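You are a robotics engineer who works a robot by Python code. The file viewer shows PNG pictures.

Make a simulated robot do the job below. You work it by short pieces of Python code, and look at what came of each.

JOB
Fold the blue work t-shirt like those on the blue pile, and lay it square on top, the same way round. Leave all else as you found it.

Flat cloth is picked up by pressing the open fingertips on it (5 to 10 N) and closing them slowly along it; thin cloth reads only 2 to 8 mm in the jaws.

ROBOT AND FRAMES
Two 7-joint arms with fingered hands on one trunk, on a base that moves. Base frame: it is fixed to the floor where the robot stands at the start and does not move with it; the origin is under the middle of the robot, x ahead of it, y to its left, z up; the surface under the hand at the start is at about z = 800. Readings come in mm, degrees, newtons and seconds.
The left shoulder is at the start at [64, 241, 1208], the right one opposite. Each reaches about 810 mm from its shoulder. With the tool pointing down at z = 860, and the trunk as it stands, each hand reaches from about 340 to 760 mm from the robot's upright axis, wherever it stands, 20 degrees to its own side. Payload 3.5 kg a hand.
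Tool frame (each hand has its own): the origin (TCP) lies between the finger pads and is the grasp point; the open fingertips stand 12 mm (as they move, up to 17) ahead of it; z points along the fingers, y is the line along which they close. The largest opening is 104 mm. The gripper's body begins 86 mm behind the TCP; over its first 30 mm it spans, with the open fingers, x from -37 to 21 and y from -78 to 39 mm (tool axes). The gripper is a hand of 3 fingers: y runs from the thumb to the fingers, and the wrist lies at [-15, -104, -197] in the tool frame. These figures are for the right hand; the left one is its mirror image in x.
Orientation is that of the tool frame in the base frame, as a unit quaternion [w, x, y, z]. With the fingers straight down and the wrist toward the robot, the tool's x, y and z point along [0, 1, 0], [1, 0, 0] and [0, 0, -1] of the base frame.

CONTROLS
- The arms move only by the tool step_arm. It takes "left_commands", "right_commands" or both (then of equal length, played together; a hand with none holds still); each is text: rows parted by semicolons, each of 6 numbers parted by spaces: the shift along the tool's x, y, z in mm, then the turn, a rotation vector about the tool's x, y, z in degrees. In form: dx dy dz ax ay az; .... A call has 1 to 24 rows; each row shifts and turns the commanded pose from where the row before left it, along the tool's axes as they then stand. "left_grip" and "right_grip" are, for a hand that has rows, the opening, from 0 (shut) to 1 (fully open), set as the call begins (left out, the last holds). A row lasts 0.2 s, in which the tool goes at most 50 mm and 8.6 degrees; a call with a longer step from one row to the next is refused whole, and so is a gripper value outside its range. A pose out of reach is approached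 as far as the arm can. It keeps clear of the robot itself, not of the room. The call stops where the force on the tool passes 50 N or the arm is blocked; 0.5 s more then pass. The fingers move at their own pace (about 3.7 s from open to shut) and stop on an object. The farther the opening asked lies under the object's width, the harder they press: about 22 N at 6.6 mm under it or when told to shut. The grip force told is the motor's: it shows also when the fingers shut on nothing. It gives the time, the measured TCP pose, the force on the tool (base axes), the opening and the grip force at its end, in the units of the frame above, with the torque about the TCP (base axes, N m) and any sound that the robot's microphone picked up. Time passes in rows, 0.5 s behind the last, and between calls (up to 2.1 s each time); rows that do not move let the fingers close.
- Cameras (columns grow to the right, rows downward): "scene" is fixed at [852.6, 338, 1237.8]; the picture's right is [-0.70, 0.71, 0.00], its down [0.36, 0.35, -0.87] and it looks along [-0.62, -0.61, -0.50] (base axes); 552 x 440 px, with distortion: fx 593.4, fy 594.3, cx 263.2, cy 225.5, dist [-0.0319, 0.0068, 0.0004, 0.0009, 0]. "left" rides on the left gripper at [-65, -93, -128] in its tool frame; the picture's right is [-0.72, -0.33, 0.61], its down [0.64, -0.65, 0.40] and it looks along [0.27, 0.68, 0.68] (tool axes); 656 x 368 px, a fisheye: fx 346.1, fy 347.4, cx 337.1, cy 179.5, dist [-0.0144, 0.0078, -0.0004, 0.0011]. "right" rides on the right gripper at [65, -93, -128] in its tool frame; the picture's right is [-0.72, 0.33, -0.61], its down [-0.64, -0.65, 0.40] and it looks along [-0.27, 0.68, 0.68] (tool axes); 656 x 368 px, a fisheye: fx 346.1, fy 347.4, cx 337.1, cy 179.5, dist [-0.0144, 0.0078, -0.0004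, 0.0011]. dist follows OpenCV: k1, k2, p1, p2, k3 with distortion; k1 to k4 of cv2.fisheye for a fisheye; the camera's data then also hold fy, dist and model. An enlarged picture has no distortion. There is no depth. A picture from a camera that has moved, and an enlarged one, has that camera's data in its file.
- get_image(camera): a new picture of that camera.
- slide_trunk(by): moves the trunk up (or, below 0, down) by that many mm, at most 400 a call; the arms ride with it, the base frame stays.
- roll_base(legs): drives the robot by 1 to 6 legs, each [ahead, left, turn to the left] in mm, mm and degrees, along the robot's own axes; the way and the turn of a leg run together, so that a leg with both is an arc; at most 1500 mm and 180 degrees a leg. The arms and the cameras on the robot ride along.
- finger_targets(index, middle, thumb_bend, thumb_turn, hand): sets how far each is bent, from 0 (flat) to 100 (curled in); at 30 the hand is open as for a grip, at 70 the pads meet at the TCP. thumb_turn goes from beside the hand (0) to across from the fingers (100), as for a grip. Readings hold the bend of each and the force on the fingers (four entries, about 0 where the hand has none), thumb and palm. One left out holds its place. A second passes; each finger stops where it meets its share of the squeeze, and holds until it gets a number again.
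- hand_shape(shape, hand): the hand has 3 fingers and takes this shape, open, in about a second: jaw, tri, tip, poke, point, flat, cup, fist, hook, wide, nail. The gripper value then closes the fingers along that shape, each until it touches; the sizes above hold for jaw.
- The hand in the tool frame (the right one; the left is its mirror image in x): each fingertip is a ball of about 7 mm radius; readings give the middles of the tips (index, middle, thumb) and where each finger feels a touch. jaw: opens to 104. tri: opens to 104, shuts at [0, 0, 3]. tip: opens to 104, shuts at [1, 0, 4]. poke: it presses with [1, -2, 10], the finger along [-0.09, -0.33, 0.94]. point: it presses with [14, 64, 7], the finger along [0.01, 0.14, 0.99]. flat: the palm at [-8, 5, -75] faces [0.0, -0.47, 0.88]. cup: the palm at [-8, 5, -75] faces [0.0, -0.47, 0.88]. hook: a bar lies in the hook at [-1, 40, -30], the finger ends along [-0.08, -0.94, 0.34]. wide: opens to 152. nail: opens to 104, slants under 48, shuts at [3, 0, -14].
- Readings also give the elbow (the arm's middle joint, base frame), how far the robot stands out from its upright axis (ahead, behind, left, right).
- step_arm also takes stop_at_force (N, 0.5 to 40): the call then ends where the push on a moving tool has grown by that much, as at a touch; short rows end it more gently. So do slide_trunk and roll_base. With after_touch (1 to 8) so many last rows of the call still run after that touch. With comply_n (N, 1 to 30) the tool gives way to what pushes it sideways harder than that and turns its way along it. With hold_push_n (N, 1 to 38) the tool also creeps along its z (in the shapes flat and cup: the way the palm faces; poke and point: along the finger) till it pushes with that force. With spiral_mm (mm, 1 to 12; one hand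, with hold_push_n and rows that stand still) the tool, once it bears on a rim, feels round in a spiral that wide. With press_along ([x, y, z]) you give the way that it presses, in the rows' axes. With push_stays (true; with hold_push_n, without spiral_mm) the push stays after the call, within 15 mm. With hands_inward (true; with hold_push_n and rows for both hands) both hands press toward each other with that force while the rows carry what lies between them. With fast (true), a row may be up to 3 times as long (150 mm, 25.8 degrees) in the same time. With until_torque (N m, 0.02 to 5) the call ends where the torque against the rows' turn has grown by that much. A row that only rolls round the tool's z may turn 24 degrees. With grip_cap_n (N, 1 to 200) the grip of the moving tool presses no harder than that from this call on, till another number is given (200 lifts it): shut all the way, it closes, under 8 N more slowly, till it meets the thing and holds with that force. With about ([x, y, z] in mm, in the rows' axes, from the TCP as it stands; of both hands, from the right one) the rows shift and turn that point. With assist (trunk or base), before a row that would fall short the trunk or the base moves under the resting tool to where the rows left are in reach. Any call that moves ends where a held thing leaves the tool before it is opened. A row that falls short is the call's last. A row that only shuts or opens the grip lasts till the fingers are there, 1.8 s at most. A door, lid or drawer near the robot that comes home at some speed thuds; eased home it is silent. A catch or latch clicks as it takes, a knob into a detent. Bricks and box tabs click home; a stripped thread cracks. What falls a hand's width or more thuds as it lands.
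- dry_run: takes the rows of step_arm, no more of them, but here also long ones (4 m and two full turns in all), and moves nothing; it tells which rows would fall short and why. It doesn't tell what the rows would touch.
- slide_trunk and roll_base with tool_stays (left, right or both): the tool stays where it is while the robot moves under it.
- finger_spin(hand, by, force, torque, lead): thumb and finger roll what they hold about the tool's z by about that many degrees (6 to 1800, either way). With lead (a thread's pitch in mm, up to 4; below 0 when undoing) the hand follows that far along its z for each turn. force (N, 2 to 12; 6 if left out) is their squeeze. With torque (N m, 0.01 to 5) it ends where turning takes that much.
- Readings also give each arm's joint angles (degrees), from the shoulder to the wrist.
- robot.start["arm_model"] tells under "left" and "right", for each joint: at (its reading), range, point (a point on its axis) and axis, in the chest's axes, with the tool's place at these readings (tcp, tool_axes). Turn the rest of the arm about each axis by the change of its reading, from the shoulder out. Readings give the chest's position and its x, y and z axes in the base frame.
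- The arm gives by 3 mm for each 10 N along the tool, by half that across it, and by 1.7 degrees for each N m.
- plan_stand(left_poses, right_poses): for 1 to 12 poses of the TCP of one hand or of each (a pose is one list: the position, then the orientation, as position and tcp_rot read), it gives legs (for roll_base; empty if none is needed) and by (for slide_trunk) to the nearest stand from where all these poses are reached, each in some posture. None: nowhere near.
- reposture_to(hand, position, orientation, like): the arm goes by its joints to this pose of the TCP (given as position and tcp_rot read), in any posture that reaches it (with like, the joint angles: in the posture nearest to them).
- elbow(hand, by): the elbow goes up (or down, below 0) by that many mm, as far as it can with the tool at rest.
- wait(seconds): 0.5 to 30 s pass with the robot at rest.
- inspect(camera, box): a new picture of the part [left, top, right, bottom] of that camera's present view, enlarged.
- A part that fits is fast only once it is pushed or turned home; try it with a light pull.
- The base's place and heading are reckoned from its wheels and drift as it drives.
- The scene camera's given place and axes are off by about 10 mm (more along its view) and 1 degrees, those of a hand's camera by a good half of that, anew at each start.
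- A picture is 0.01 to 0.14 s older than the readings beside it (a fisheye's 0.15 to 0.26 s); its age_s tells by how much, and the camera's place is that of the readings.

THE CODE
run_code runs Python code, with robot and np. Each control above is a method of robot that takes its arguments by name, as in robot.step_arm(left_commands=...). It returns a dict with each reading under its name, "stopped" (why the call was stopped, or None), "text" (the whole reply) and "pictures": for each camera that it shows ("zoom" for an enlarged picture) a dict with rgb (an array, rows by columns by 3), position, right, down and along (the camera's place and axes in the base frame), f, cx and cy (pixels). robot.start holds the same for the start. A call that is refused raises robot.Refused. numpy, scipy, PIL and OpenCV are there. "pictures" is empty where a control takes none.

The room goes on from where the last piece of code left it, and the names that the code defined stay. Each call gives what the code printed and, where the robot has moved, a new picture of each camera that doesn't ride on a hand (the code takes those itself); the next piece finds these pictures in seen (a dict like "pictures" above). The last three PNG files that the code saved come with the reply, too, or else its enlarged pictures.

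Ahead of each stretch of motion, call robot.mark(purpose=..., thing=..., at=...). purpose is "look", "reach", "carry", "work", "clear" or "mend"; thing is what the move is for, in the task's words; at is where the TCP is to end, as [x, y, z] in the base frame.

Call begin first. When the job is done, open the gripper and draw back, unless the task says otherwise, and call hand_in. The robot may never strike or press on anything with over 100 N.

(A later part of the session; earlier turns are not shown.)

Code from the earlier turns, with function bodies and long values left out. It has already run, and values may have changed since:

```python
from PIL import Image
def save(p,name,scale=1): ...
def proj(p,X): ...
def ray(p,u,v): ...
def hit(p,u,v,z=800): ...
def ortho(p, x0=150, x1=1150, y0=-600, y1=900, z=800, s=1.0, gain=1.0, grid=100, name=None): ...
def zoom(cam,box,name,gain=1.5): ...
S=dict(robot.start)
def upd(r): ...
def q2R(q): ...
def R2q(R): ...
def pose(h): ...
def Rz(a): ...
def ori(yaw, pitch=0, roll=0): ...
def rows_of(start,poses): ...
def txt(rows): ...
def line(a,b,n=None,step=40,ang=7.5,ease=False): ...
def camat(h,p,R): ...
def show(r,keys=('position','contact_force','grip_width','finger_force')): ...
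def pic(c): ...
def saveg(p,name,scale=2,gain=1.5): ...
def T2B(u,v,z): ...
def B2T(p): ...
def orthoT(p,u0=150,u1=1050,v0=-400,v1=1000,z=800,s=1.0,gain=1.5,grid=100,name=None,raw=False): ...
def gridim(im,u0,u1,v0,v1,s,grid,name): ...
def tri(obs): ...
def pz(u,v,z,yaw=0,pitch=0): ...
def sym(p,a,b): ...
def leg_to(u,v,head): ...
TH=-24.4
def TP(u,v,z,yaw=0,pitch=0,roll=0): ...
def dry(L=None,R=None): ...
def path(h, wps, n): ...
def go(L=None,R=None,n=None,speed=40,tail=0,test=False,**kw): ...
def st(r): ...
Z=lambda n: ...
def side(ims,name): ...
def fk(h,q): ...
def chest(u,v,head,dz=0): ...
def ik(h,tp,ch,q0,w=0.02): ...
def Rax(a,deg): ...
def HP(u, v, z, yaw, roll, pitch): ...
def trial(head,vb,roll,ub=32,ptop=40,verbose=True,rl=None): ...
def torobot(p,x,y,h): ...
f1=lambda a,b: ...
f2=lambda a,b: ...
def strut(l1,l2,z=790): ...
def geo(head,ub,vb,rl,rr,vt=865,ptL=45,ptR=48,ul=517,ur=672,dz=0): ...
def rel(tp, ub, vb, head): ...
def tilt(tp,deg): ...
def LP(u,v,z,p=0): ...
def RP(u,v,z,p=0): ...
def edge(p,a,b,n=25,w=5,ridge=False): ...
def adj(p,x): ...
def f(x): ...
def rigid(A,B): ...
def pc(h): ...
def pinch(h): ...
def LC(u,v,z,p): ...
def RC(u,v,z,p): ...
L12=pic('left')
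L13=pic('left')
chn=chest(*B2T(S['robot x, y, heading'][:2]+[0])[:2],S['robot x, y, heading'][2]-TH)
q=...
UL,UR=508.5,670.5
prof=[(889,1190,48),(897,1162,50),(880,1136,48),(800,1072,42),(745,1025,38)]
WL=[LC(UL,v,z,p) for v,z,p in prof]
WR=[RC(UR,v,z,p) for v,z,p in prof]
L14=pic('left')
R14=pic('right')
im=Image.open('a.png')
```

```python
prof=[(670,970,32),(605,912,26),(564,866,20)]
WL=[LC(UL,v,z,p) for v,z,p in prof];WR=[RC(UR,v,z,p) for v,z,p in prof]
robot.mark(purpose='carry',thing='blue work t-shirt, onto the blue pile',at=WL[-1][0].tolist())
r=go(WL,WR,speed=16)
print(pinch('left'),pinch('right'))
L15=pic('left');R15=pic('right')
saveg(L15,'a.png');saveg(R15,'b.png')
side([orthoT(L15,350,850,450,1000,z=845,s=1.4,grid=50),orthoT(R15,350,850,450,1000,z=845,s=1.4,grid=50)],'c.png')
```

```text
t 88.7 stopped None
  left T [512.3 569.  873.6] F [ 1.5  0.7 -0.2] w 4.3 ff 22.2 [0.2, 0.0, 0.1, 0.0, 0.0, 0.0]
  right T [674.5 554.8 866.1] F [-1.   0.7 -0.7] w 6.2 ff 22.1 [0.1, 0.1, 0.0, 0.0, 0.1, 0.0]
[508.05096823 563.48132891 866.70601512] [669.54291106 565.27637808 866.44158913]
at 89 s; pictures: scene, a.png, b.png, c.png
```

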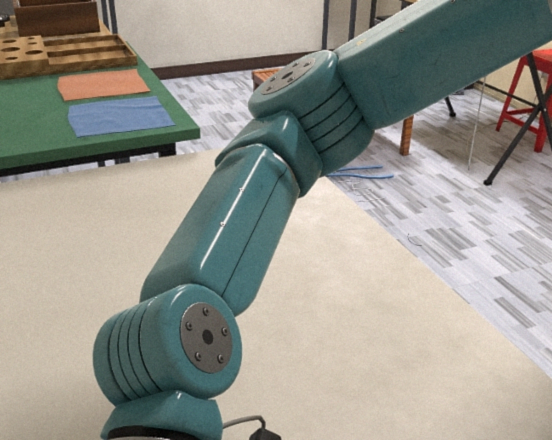

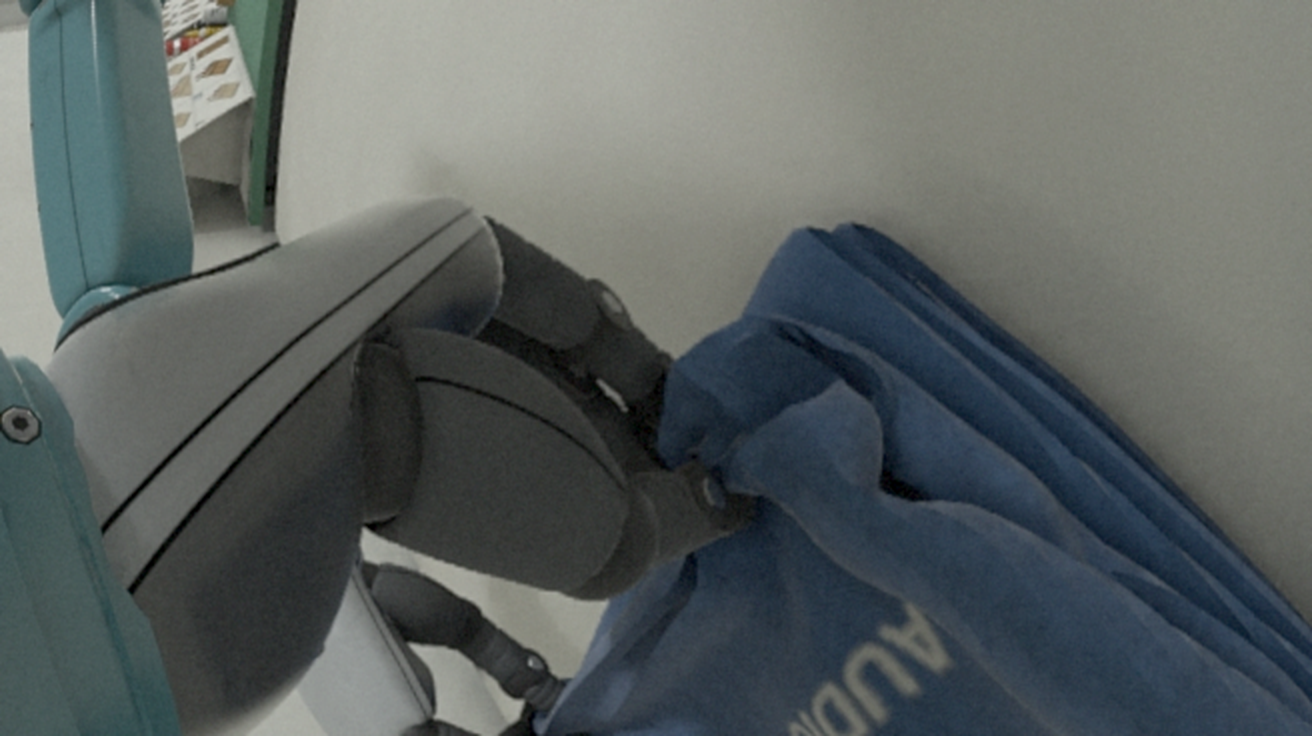

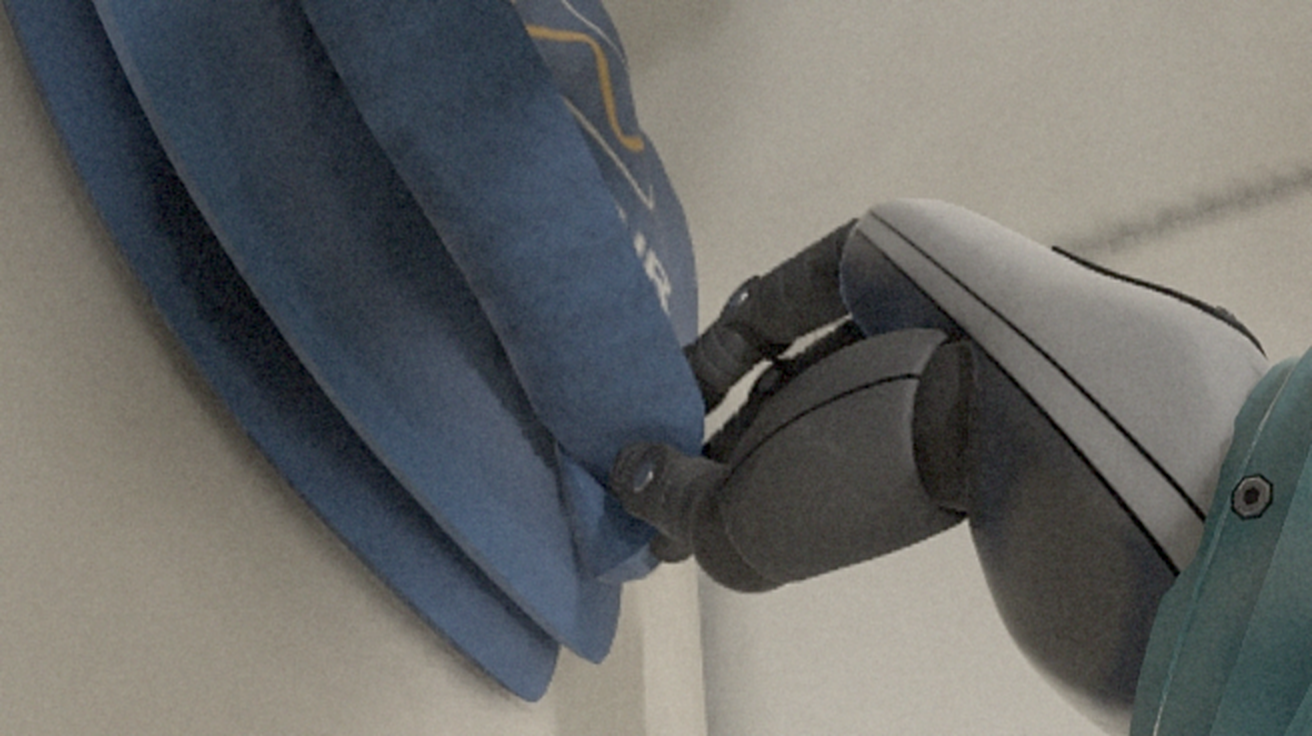

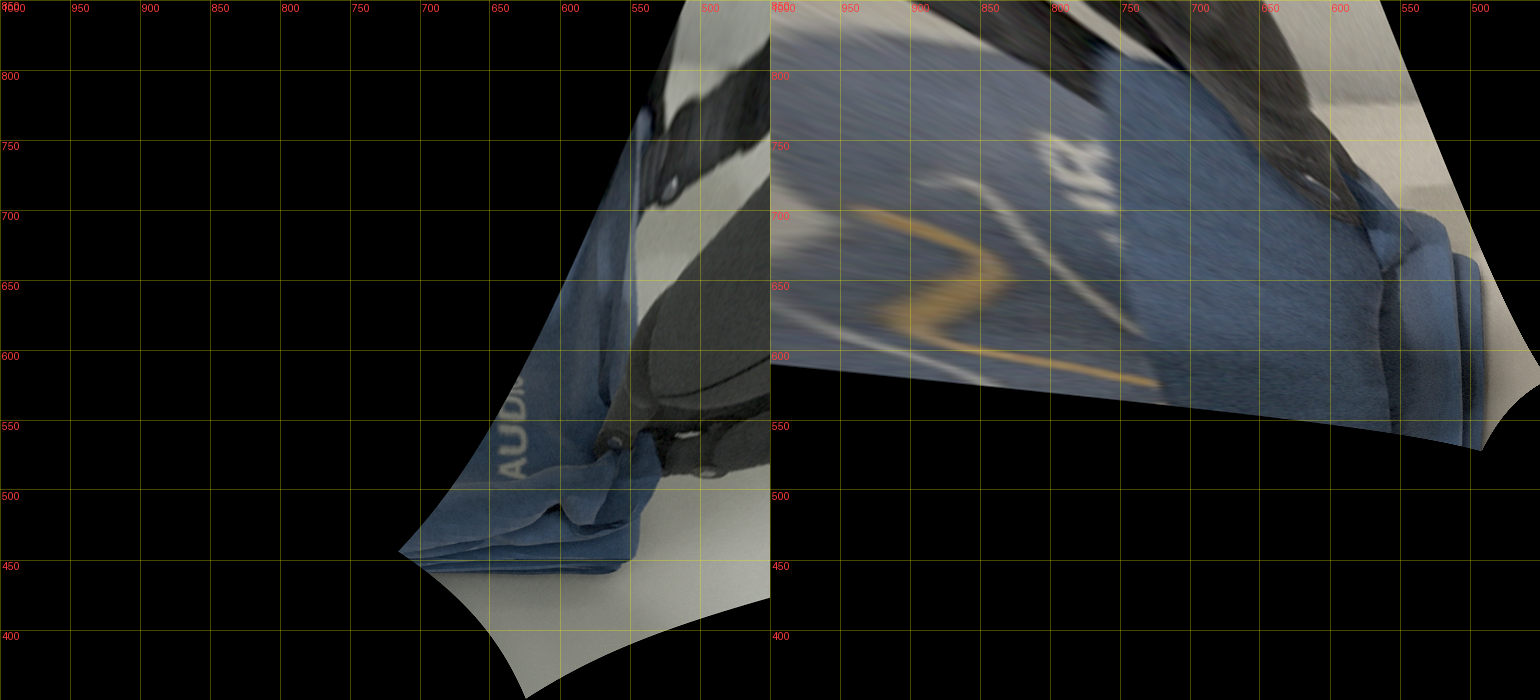

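```python
WL=[LC(UL-1,559,857,18)];WR=[RC(UR+1,559,857,18)]
robot.mark(purpose='carry',thing='blue work t-shirt, onto the blue pile',at=WL[-1][0].tolist())
r=go(WL,WR,n=2)
robot.mark(purpose='clear',thing='blue work t-shirt',at=LC(UL,553,862,18)[0].tolist())
r=go([LC(UL-1,553,862,18)],[RC(UR+1,553,862,18)],n=8,left_grip=0.65,right_grip=0.65)
L16=pic('left');R16=pic('right')
saveg(L16,'a.png');saveg(R16,'b.png')
```

```text
t 89.8 stopped None
  left T [512.  564.2 865.3] F [1.2 2.1 2.8] w 4.3 ff 21.7 [0.0, 0.1, 0.0, 0.0, 0.0, 0.1]
  right T [675.9 550.1 858.3] F [-2.1  1.7  2.5] w 6.6 ff 21.6 [0.0, 0.0, 0.0, 0.0, 0.0, 0.0]
t 93.4 stopped None
  left T [512.1 557.4 866.8] F [ 0.6 -0.1 -1.1] w 67.1 ff 0.0 [0.0, 0.0, 0.2, 0.1, 0.0, 0.0]
  right T [677.9 541.3 859.3] F [ 0.  -0.1 -1.8] w 68.2 ff 0.0 [0.1, 0.0, 0.0, 0.0, 0.0, 0.0]
at 94 s; pictures: scene, a.png, b.png
```

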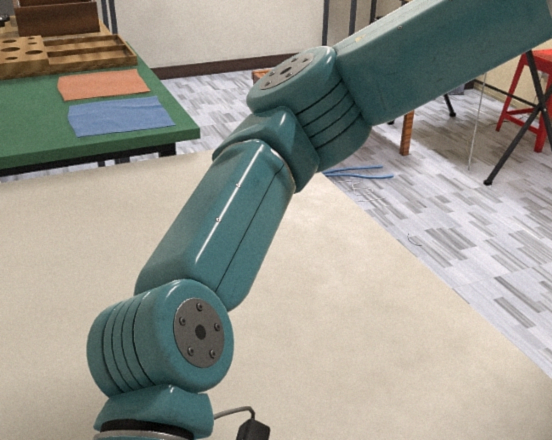

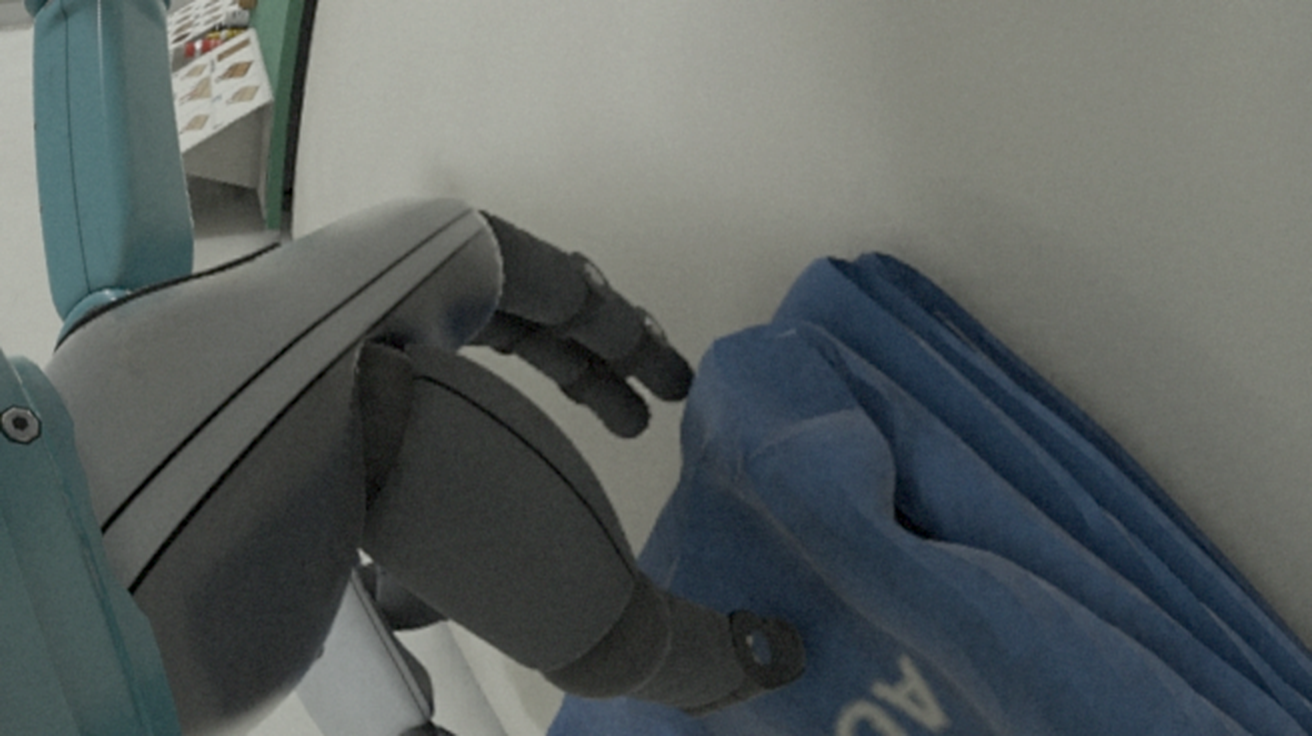

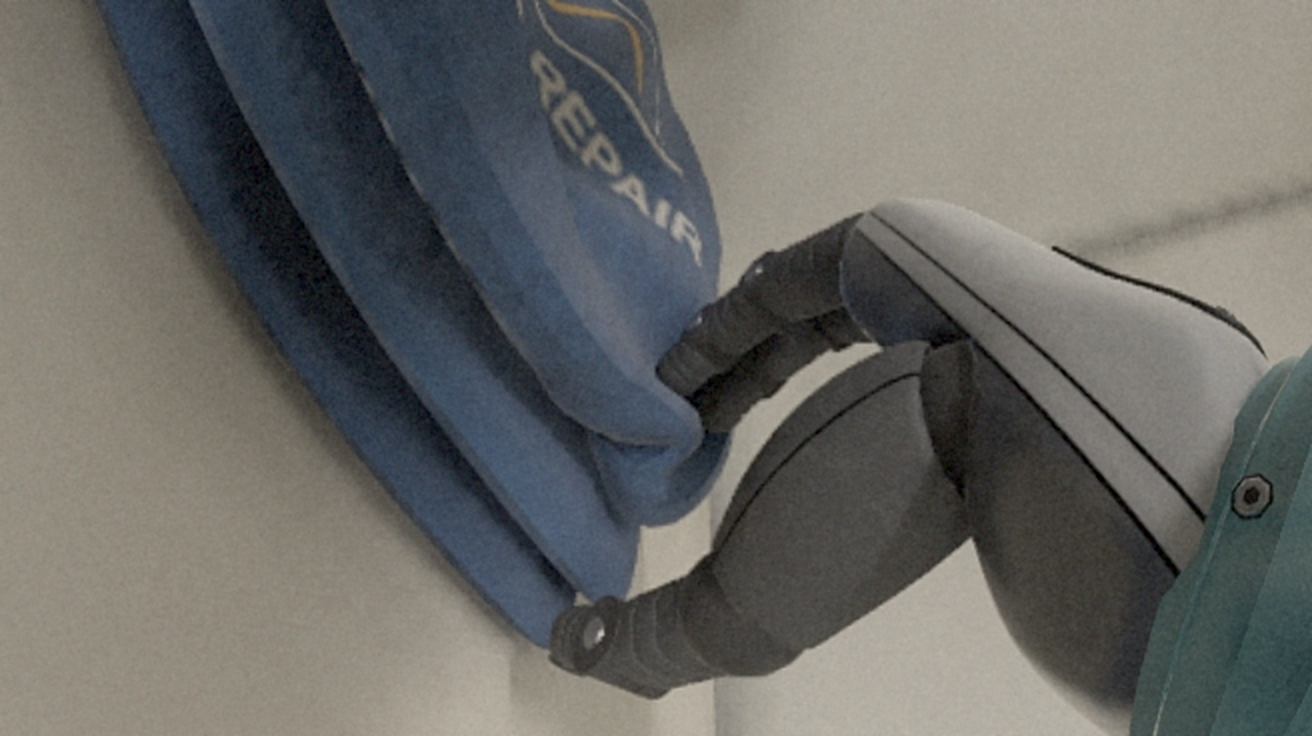

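```python
cor=np.array([T2B(u,v,850) for u,v in [(440,530),(735,530),(735,900),(440,900)]])
for nm,h,tp in [('L',"left",LP(480,640,1120,42)),('L','left',LP(470,660,1100,40)),('R','right',RP(660,520,1050,-5)),('R','right',RP(690,540,1080,0)),('R','right',HP(660,540,1080,90,10,0))]:
    c=camat(h,*tp); a,b,_=proj(c,cor); print(nm,B2T(c['position']).round(0),a.round(0),b.round(0))
dry([LP(510,552,910,20),LP(480,640,1120,42)],[RP(676,535,905,15),HP(660,540,1080,90,10,0)])
```

```text
L [ 363.  659. 1243.] [379. 308. 500. 634.] [ 47. 224. 344. 208.]
L [ 353.  683. 1222.] [363. 296. 488. 629.] [ 52. 229. 357. 221.]
R [ 542.  431. 1137.] [ 17. 190. 333. 267.] [ -4. 266.  88. -78.]
R [ 572.  443. 1159.] [-40. 135. 285. 214.] [  3. 272.  89. -75.]
R [ 574.  448. 1197.] [ 13. 218. 332. 220.] [129. 328. 131.  -3.]
every row is in reach
left fingertips at the last pose, as now bent (base frame): [[686.0, 362.0, 1089.0], [698.0, 351.0, 1095.0], [717.0, 415.0, 1145.0]]
right fingertips at the last pose, as now bent (base frame): [[836.0, 259.0, 1075.0], [852.0, 252.0, 1078.0], [807.0, 181.0, 1077.0]]
at 94 s; pictures: scene
```

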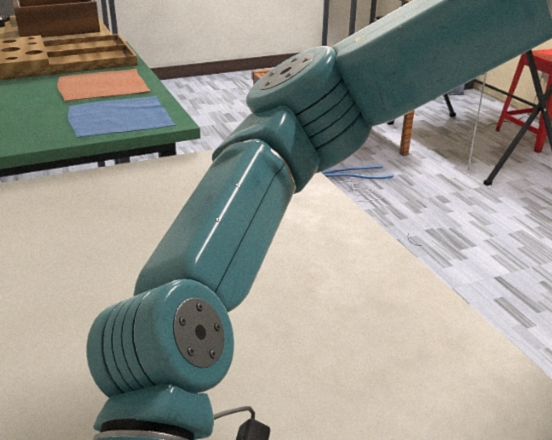

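```python
WL=[LP(508,550,905,20),LP(500,610,1140,44)];WR=[RP(674,533,900,16),HP(660,545,1090,90,8,0)]
robot.mark(purpose='clear',thing='blue work t-shirt',at=WL[-1][0].tolist())
r=go(WL,WR,speed=36)
L17=pic('left');R17=pic('right')
saveg(L17,'a.png');saveg(R17,'b.png')
side([orthoT(L17,380,800,470,960,z=860,s=1.7,grid=50),orthoT(R17,380,800,470,960,z=860,s=1.7,grid=50)],'c.png')
```

```text
t 95.9 stopped None
  left T [ 499.3  610.  1140. ] F [ 0.3 -0.1 -1.2] w 67.1 ff 0.0 [0.0, 0.0, 0.0, 0.0, 0.0, 0.1]
  right T [ 659.7  544.8 1089.9] F [-0.1 -0.4 -1.3] w 68.2 ff 0.0 [0.0, 0.0, 0.0, 0.0, 0.1, 0.0]
at 96 s; pictures: scene, a.png, b.png, c.png
```

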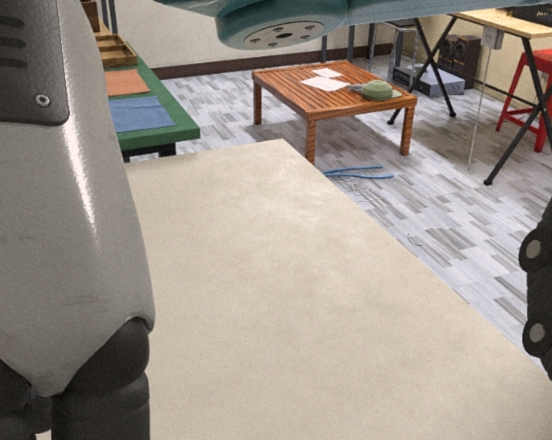

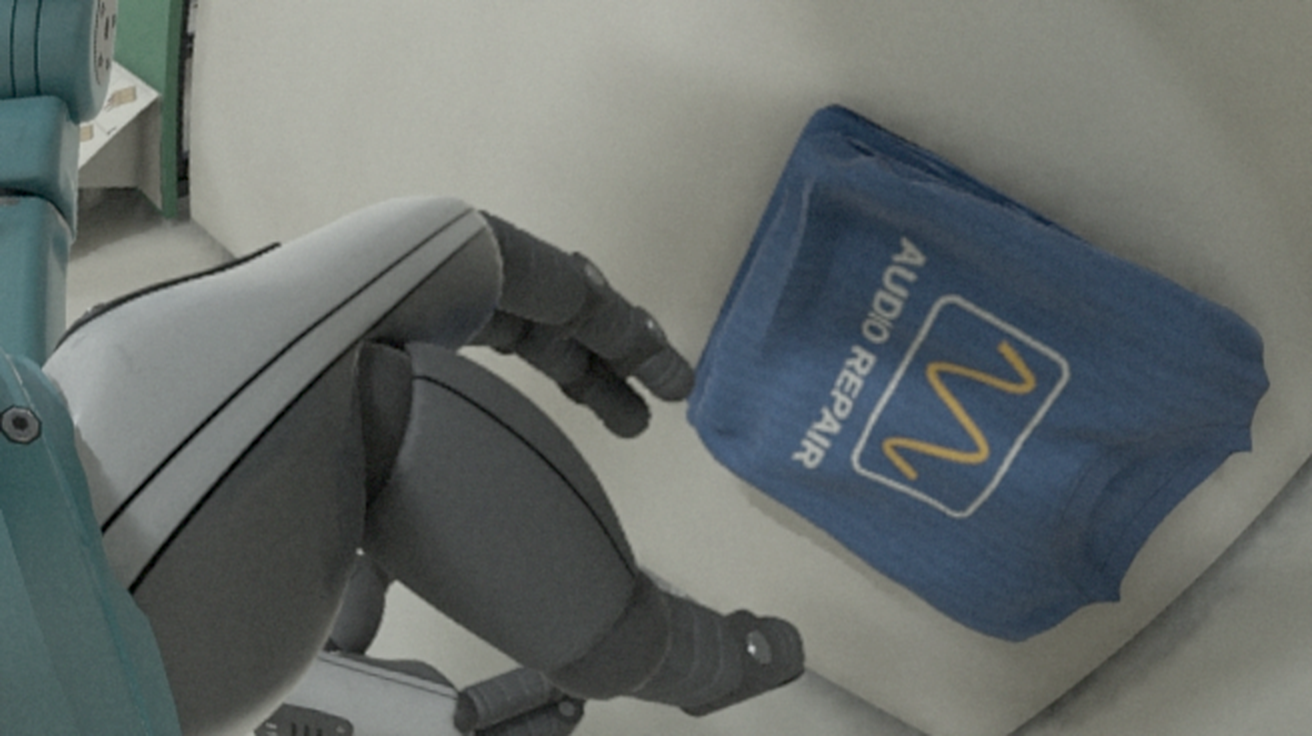

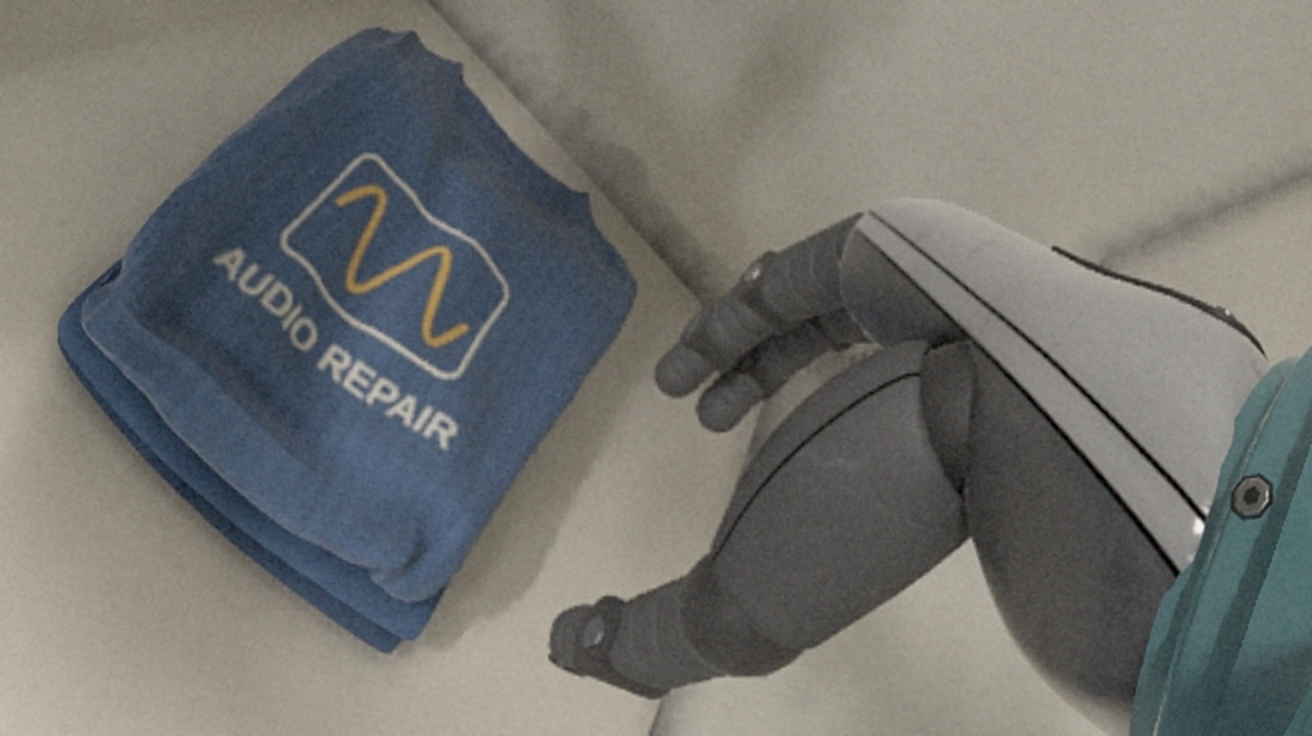

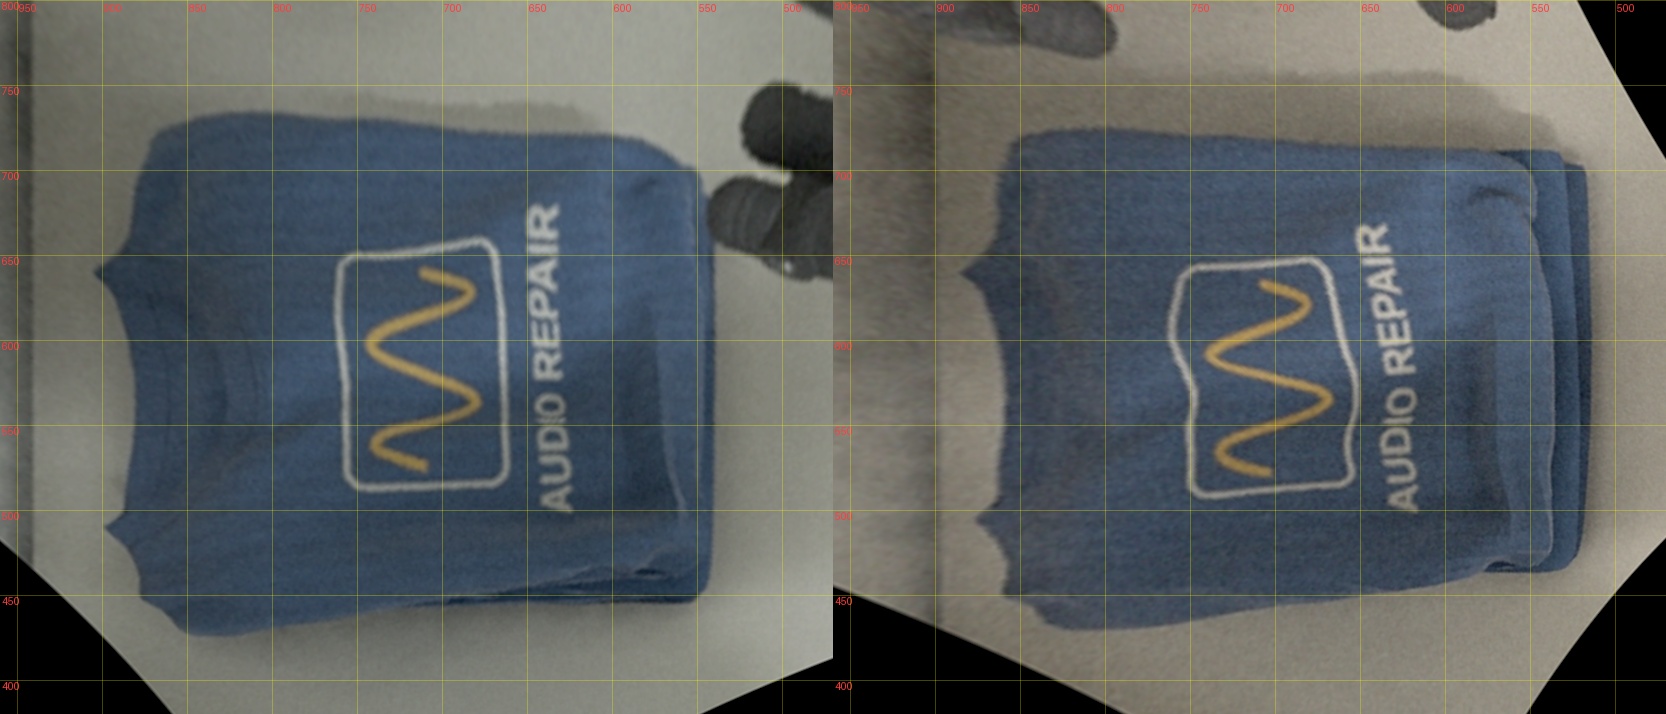

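```python
zl=zoom('left',[330,35,650,345],'a.png',1.9)
zr=zoom('right',[15,5,345,335],'b.png',1.9)
for n in ['a.png','b.png']:
    im=Image.open(n);im.resize((im.width*2,im.height*2),Image.LANCZOS).save(n)
```

```text
at 96 s; pictures: a.png, b.png
```

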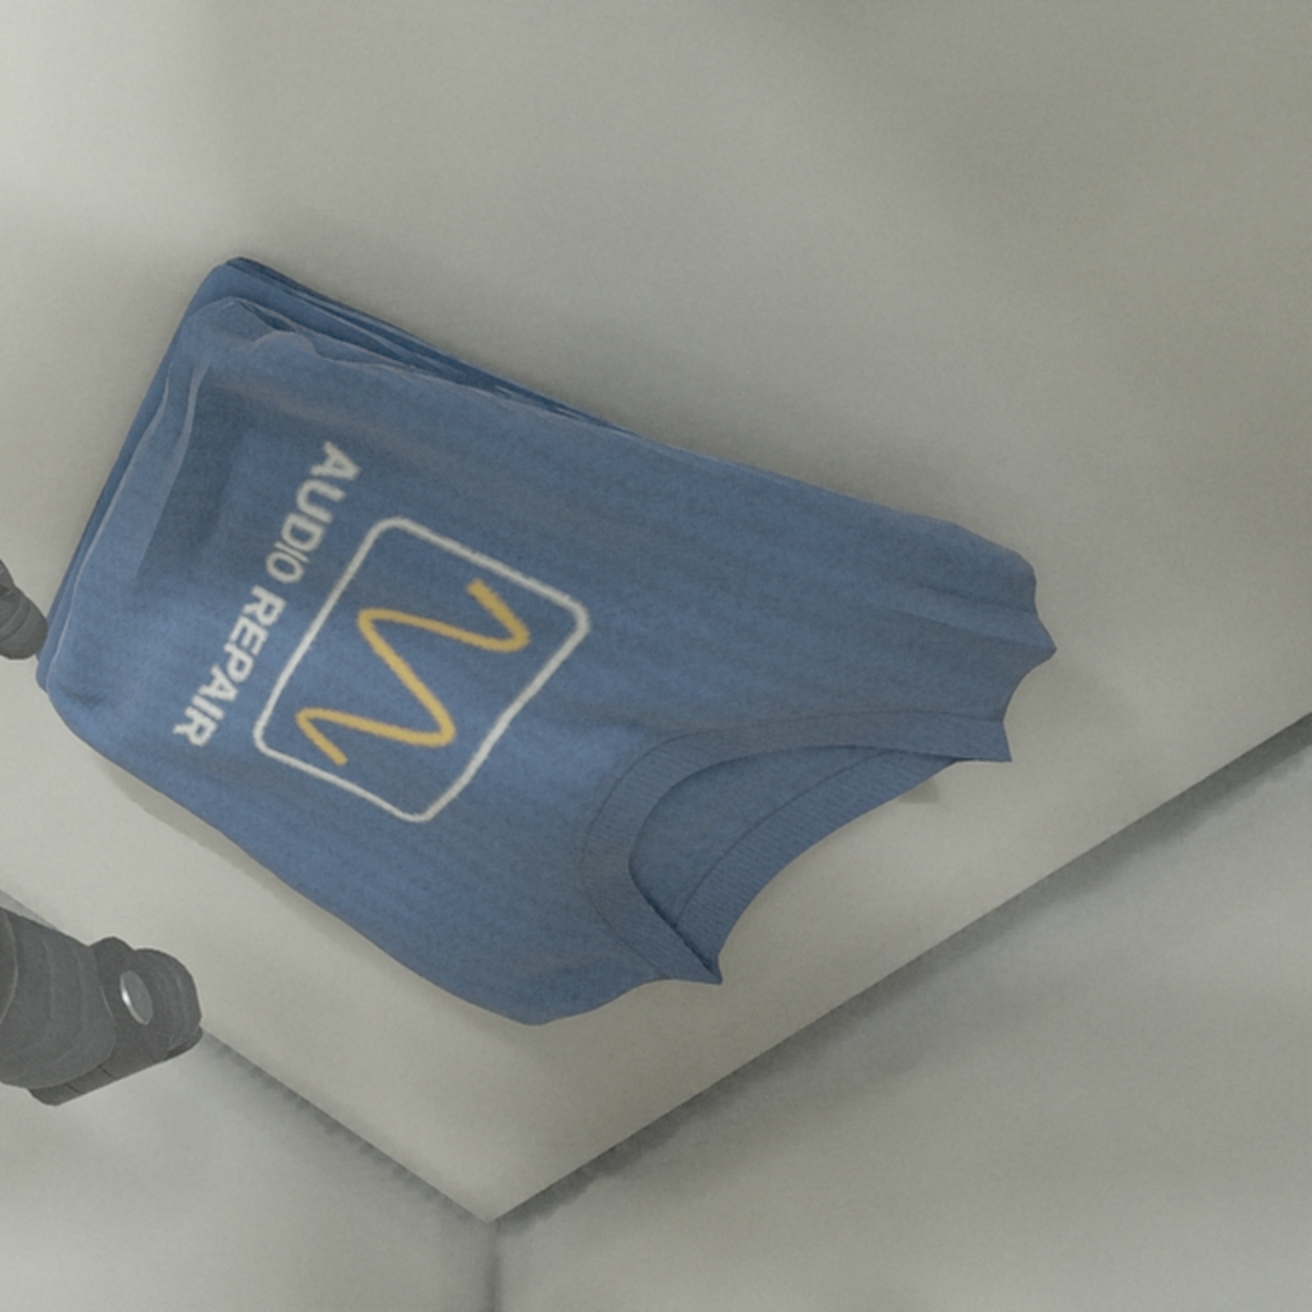

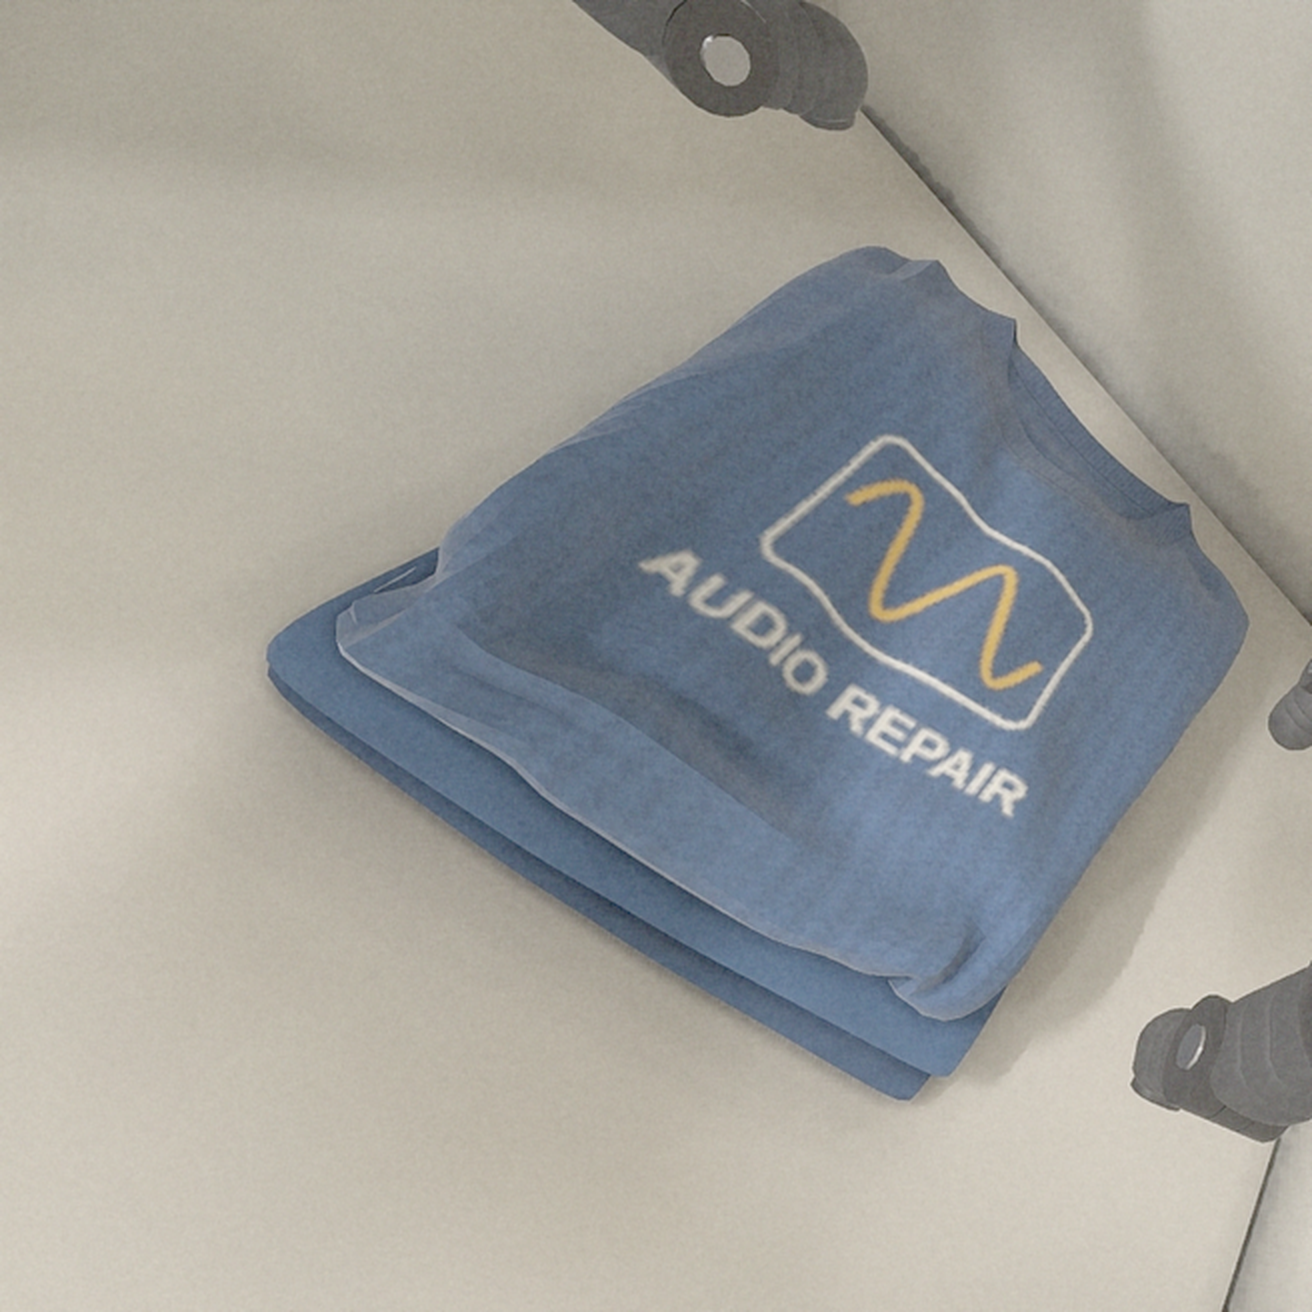

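```python
pts={'collar near':((1010,760),(1016,319)),'collar far':((720,982),(1189,503)),'shoulder near':((1056,650),(937,260)),'shoulder far':((535,1024),(1248,622)),
'frame NL':((586,618),(889,438)),'frame NR':((392,521),(765,545)),'frame FR':((258,742),(1020,727)),'frame FL':((420,819),(1089,628)),
'sine a':((478,584),(850,502)),'sine b':((342,764),(1038,664)),'sine t1':((368,617),(888,616)),'sine p2':((446,743),(1003,570)),'A':((325,445),(642,568)),'R':((178,733),(1013,815)),
'packet near right':((228,298),(338,628)),'pile near right':((222,266),(268,655))}
for k,(a,b) in pts.items():
    X,e=tri([(zl,a[0]/2,a[1]/2),(zr,b[0]/2,b[1]/2)]); print(k,B2T(X).round(0),np.round(e[0],1))
# pile as seen before, in the same frame, next to the packet
a=orthoT(L12,380,800,470,960,z=836,s=1.7,grid=50); b=orthoT(L17,380,800,470,960,z=855,s=1.7,grid=50)
side([a,b],'c.png')
```

```text
collar near [493. 911. 838.] 4.4
collar far [647. 914. 842.] 3.9
shoulder near [448. 883. 846.] 5.1
shoulder far [732. 878. 840.] 4.0
frame NL [513. 752. 858.] 4.9
frame NR [519. 666. 850.] 3.2
frame FR [648. 671. 869.] 3.0
frame FL [647. 759. 854.] 4.0
sine a [525. 711. 852.] 3.7
sine b [637. 711. 862.] 4.0
sine t1 [571. 684. 841.] 1.5
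sine p2 [594. 740. 863.] 6.2
A [501. 623. 851.] 3.2
R [670. 634. 868.] 2.8
packet near right [466. 551. 836.] 3.0
pile near right [458. 538. 817.] 3.2
at 96 s; pictures: c.png
```

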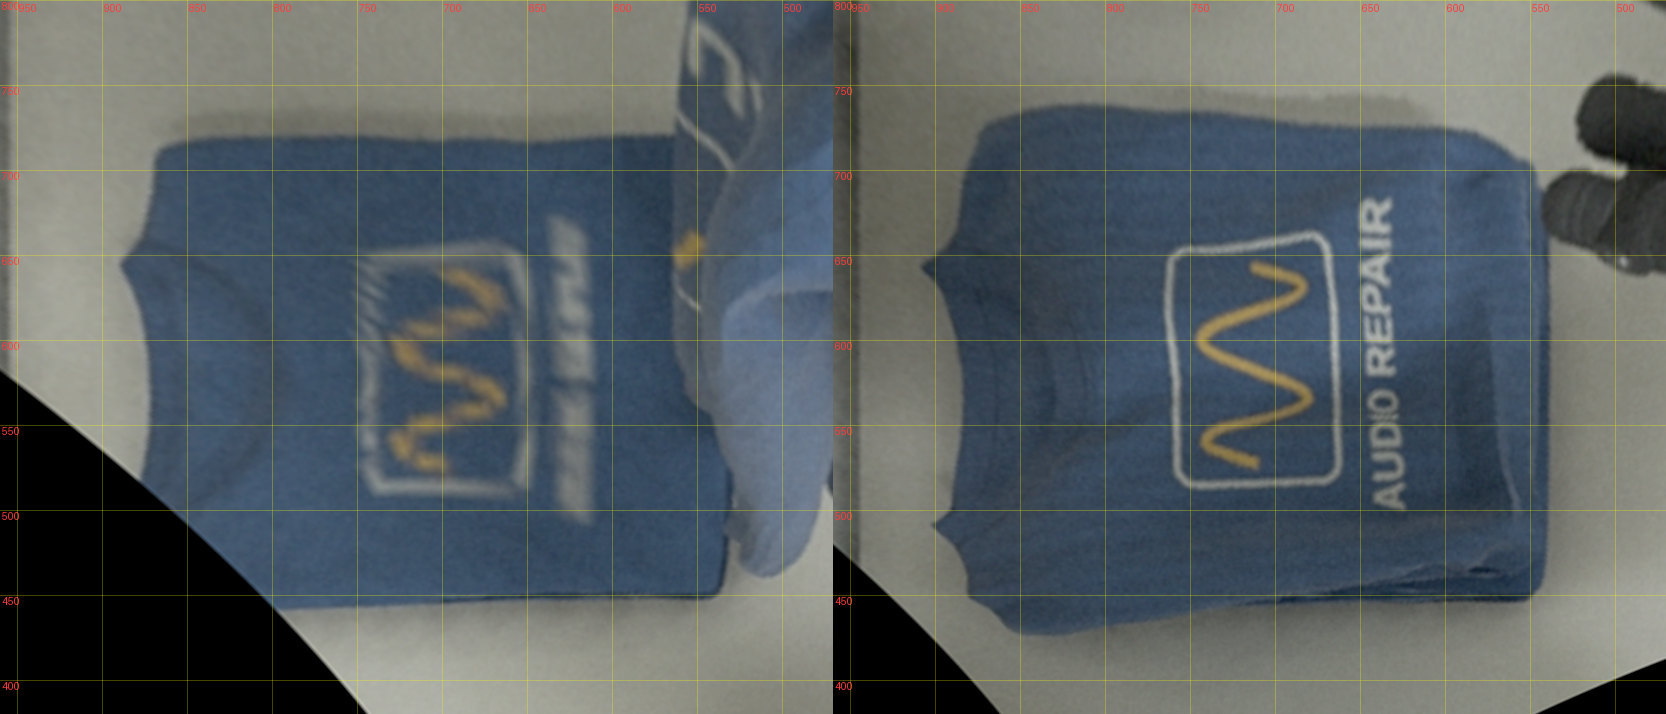

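Request:
hand_in()

```text
Handed in.
```

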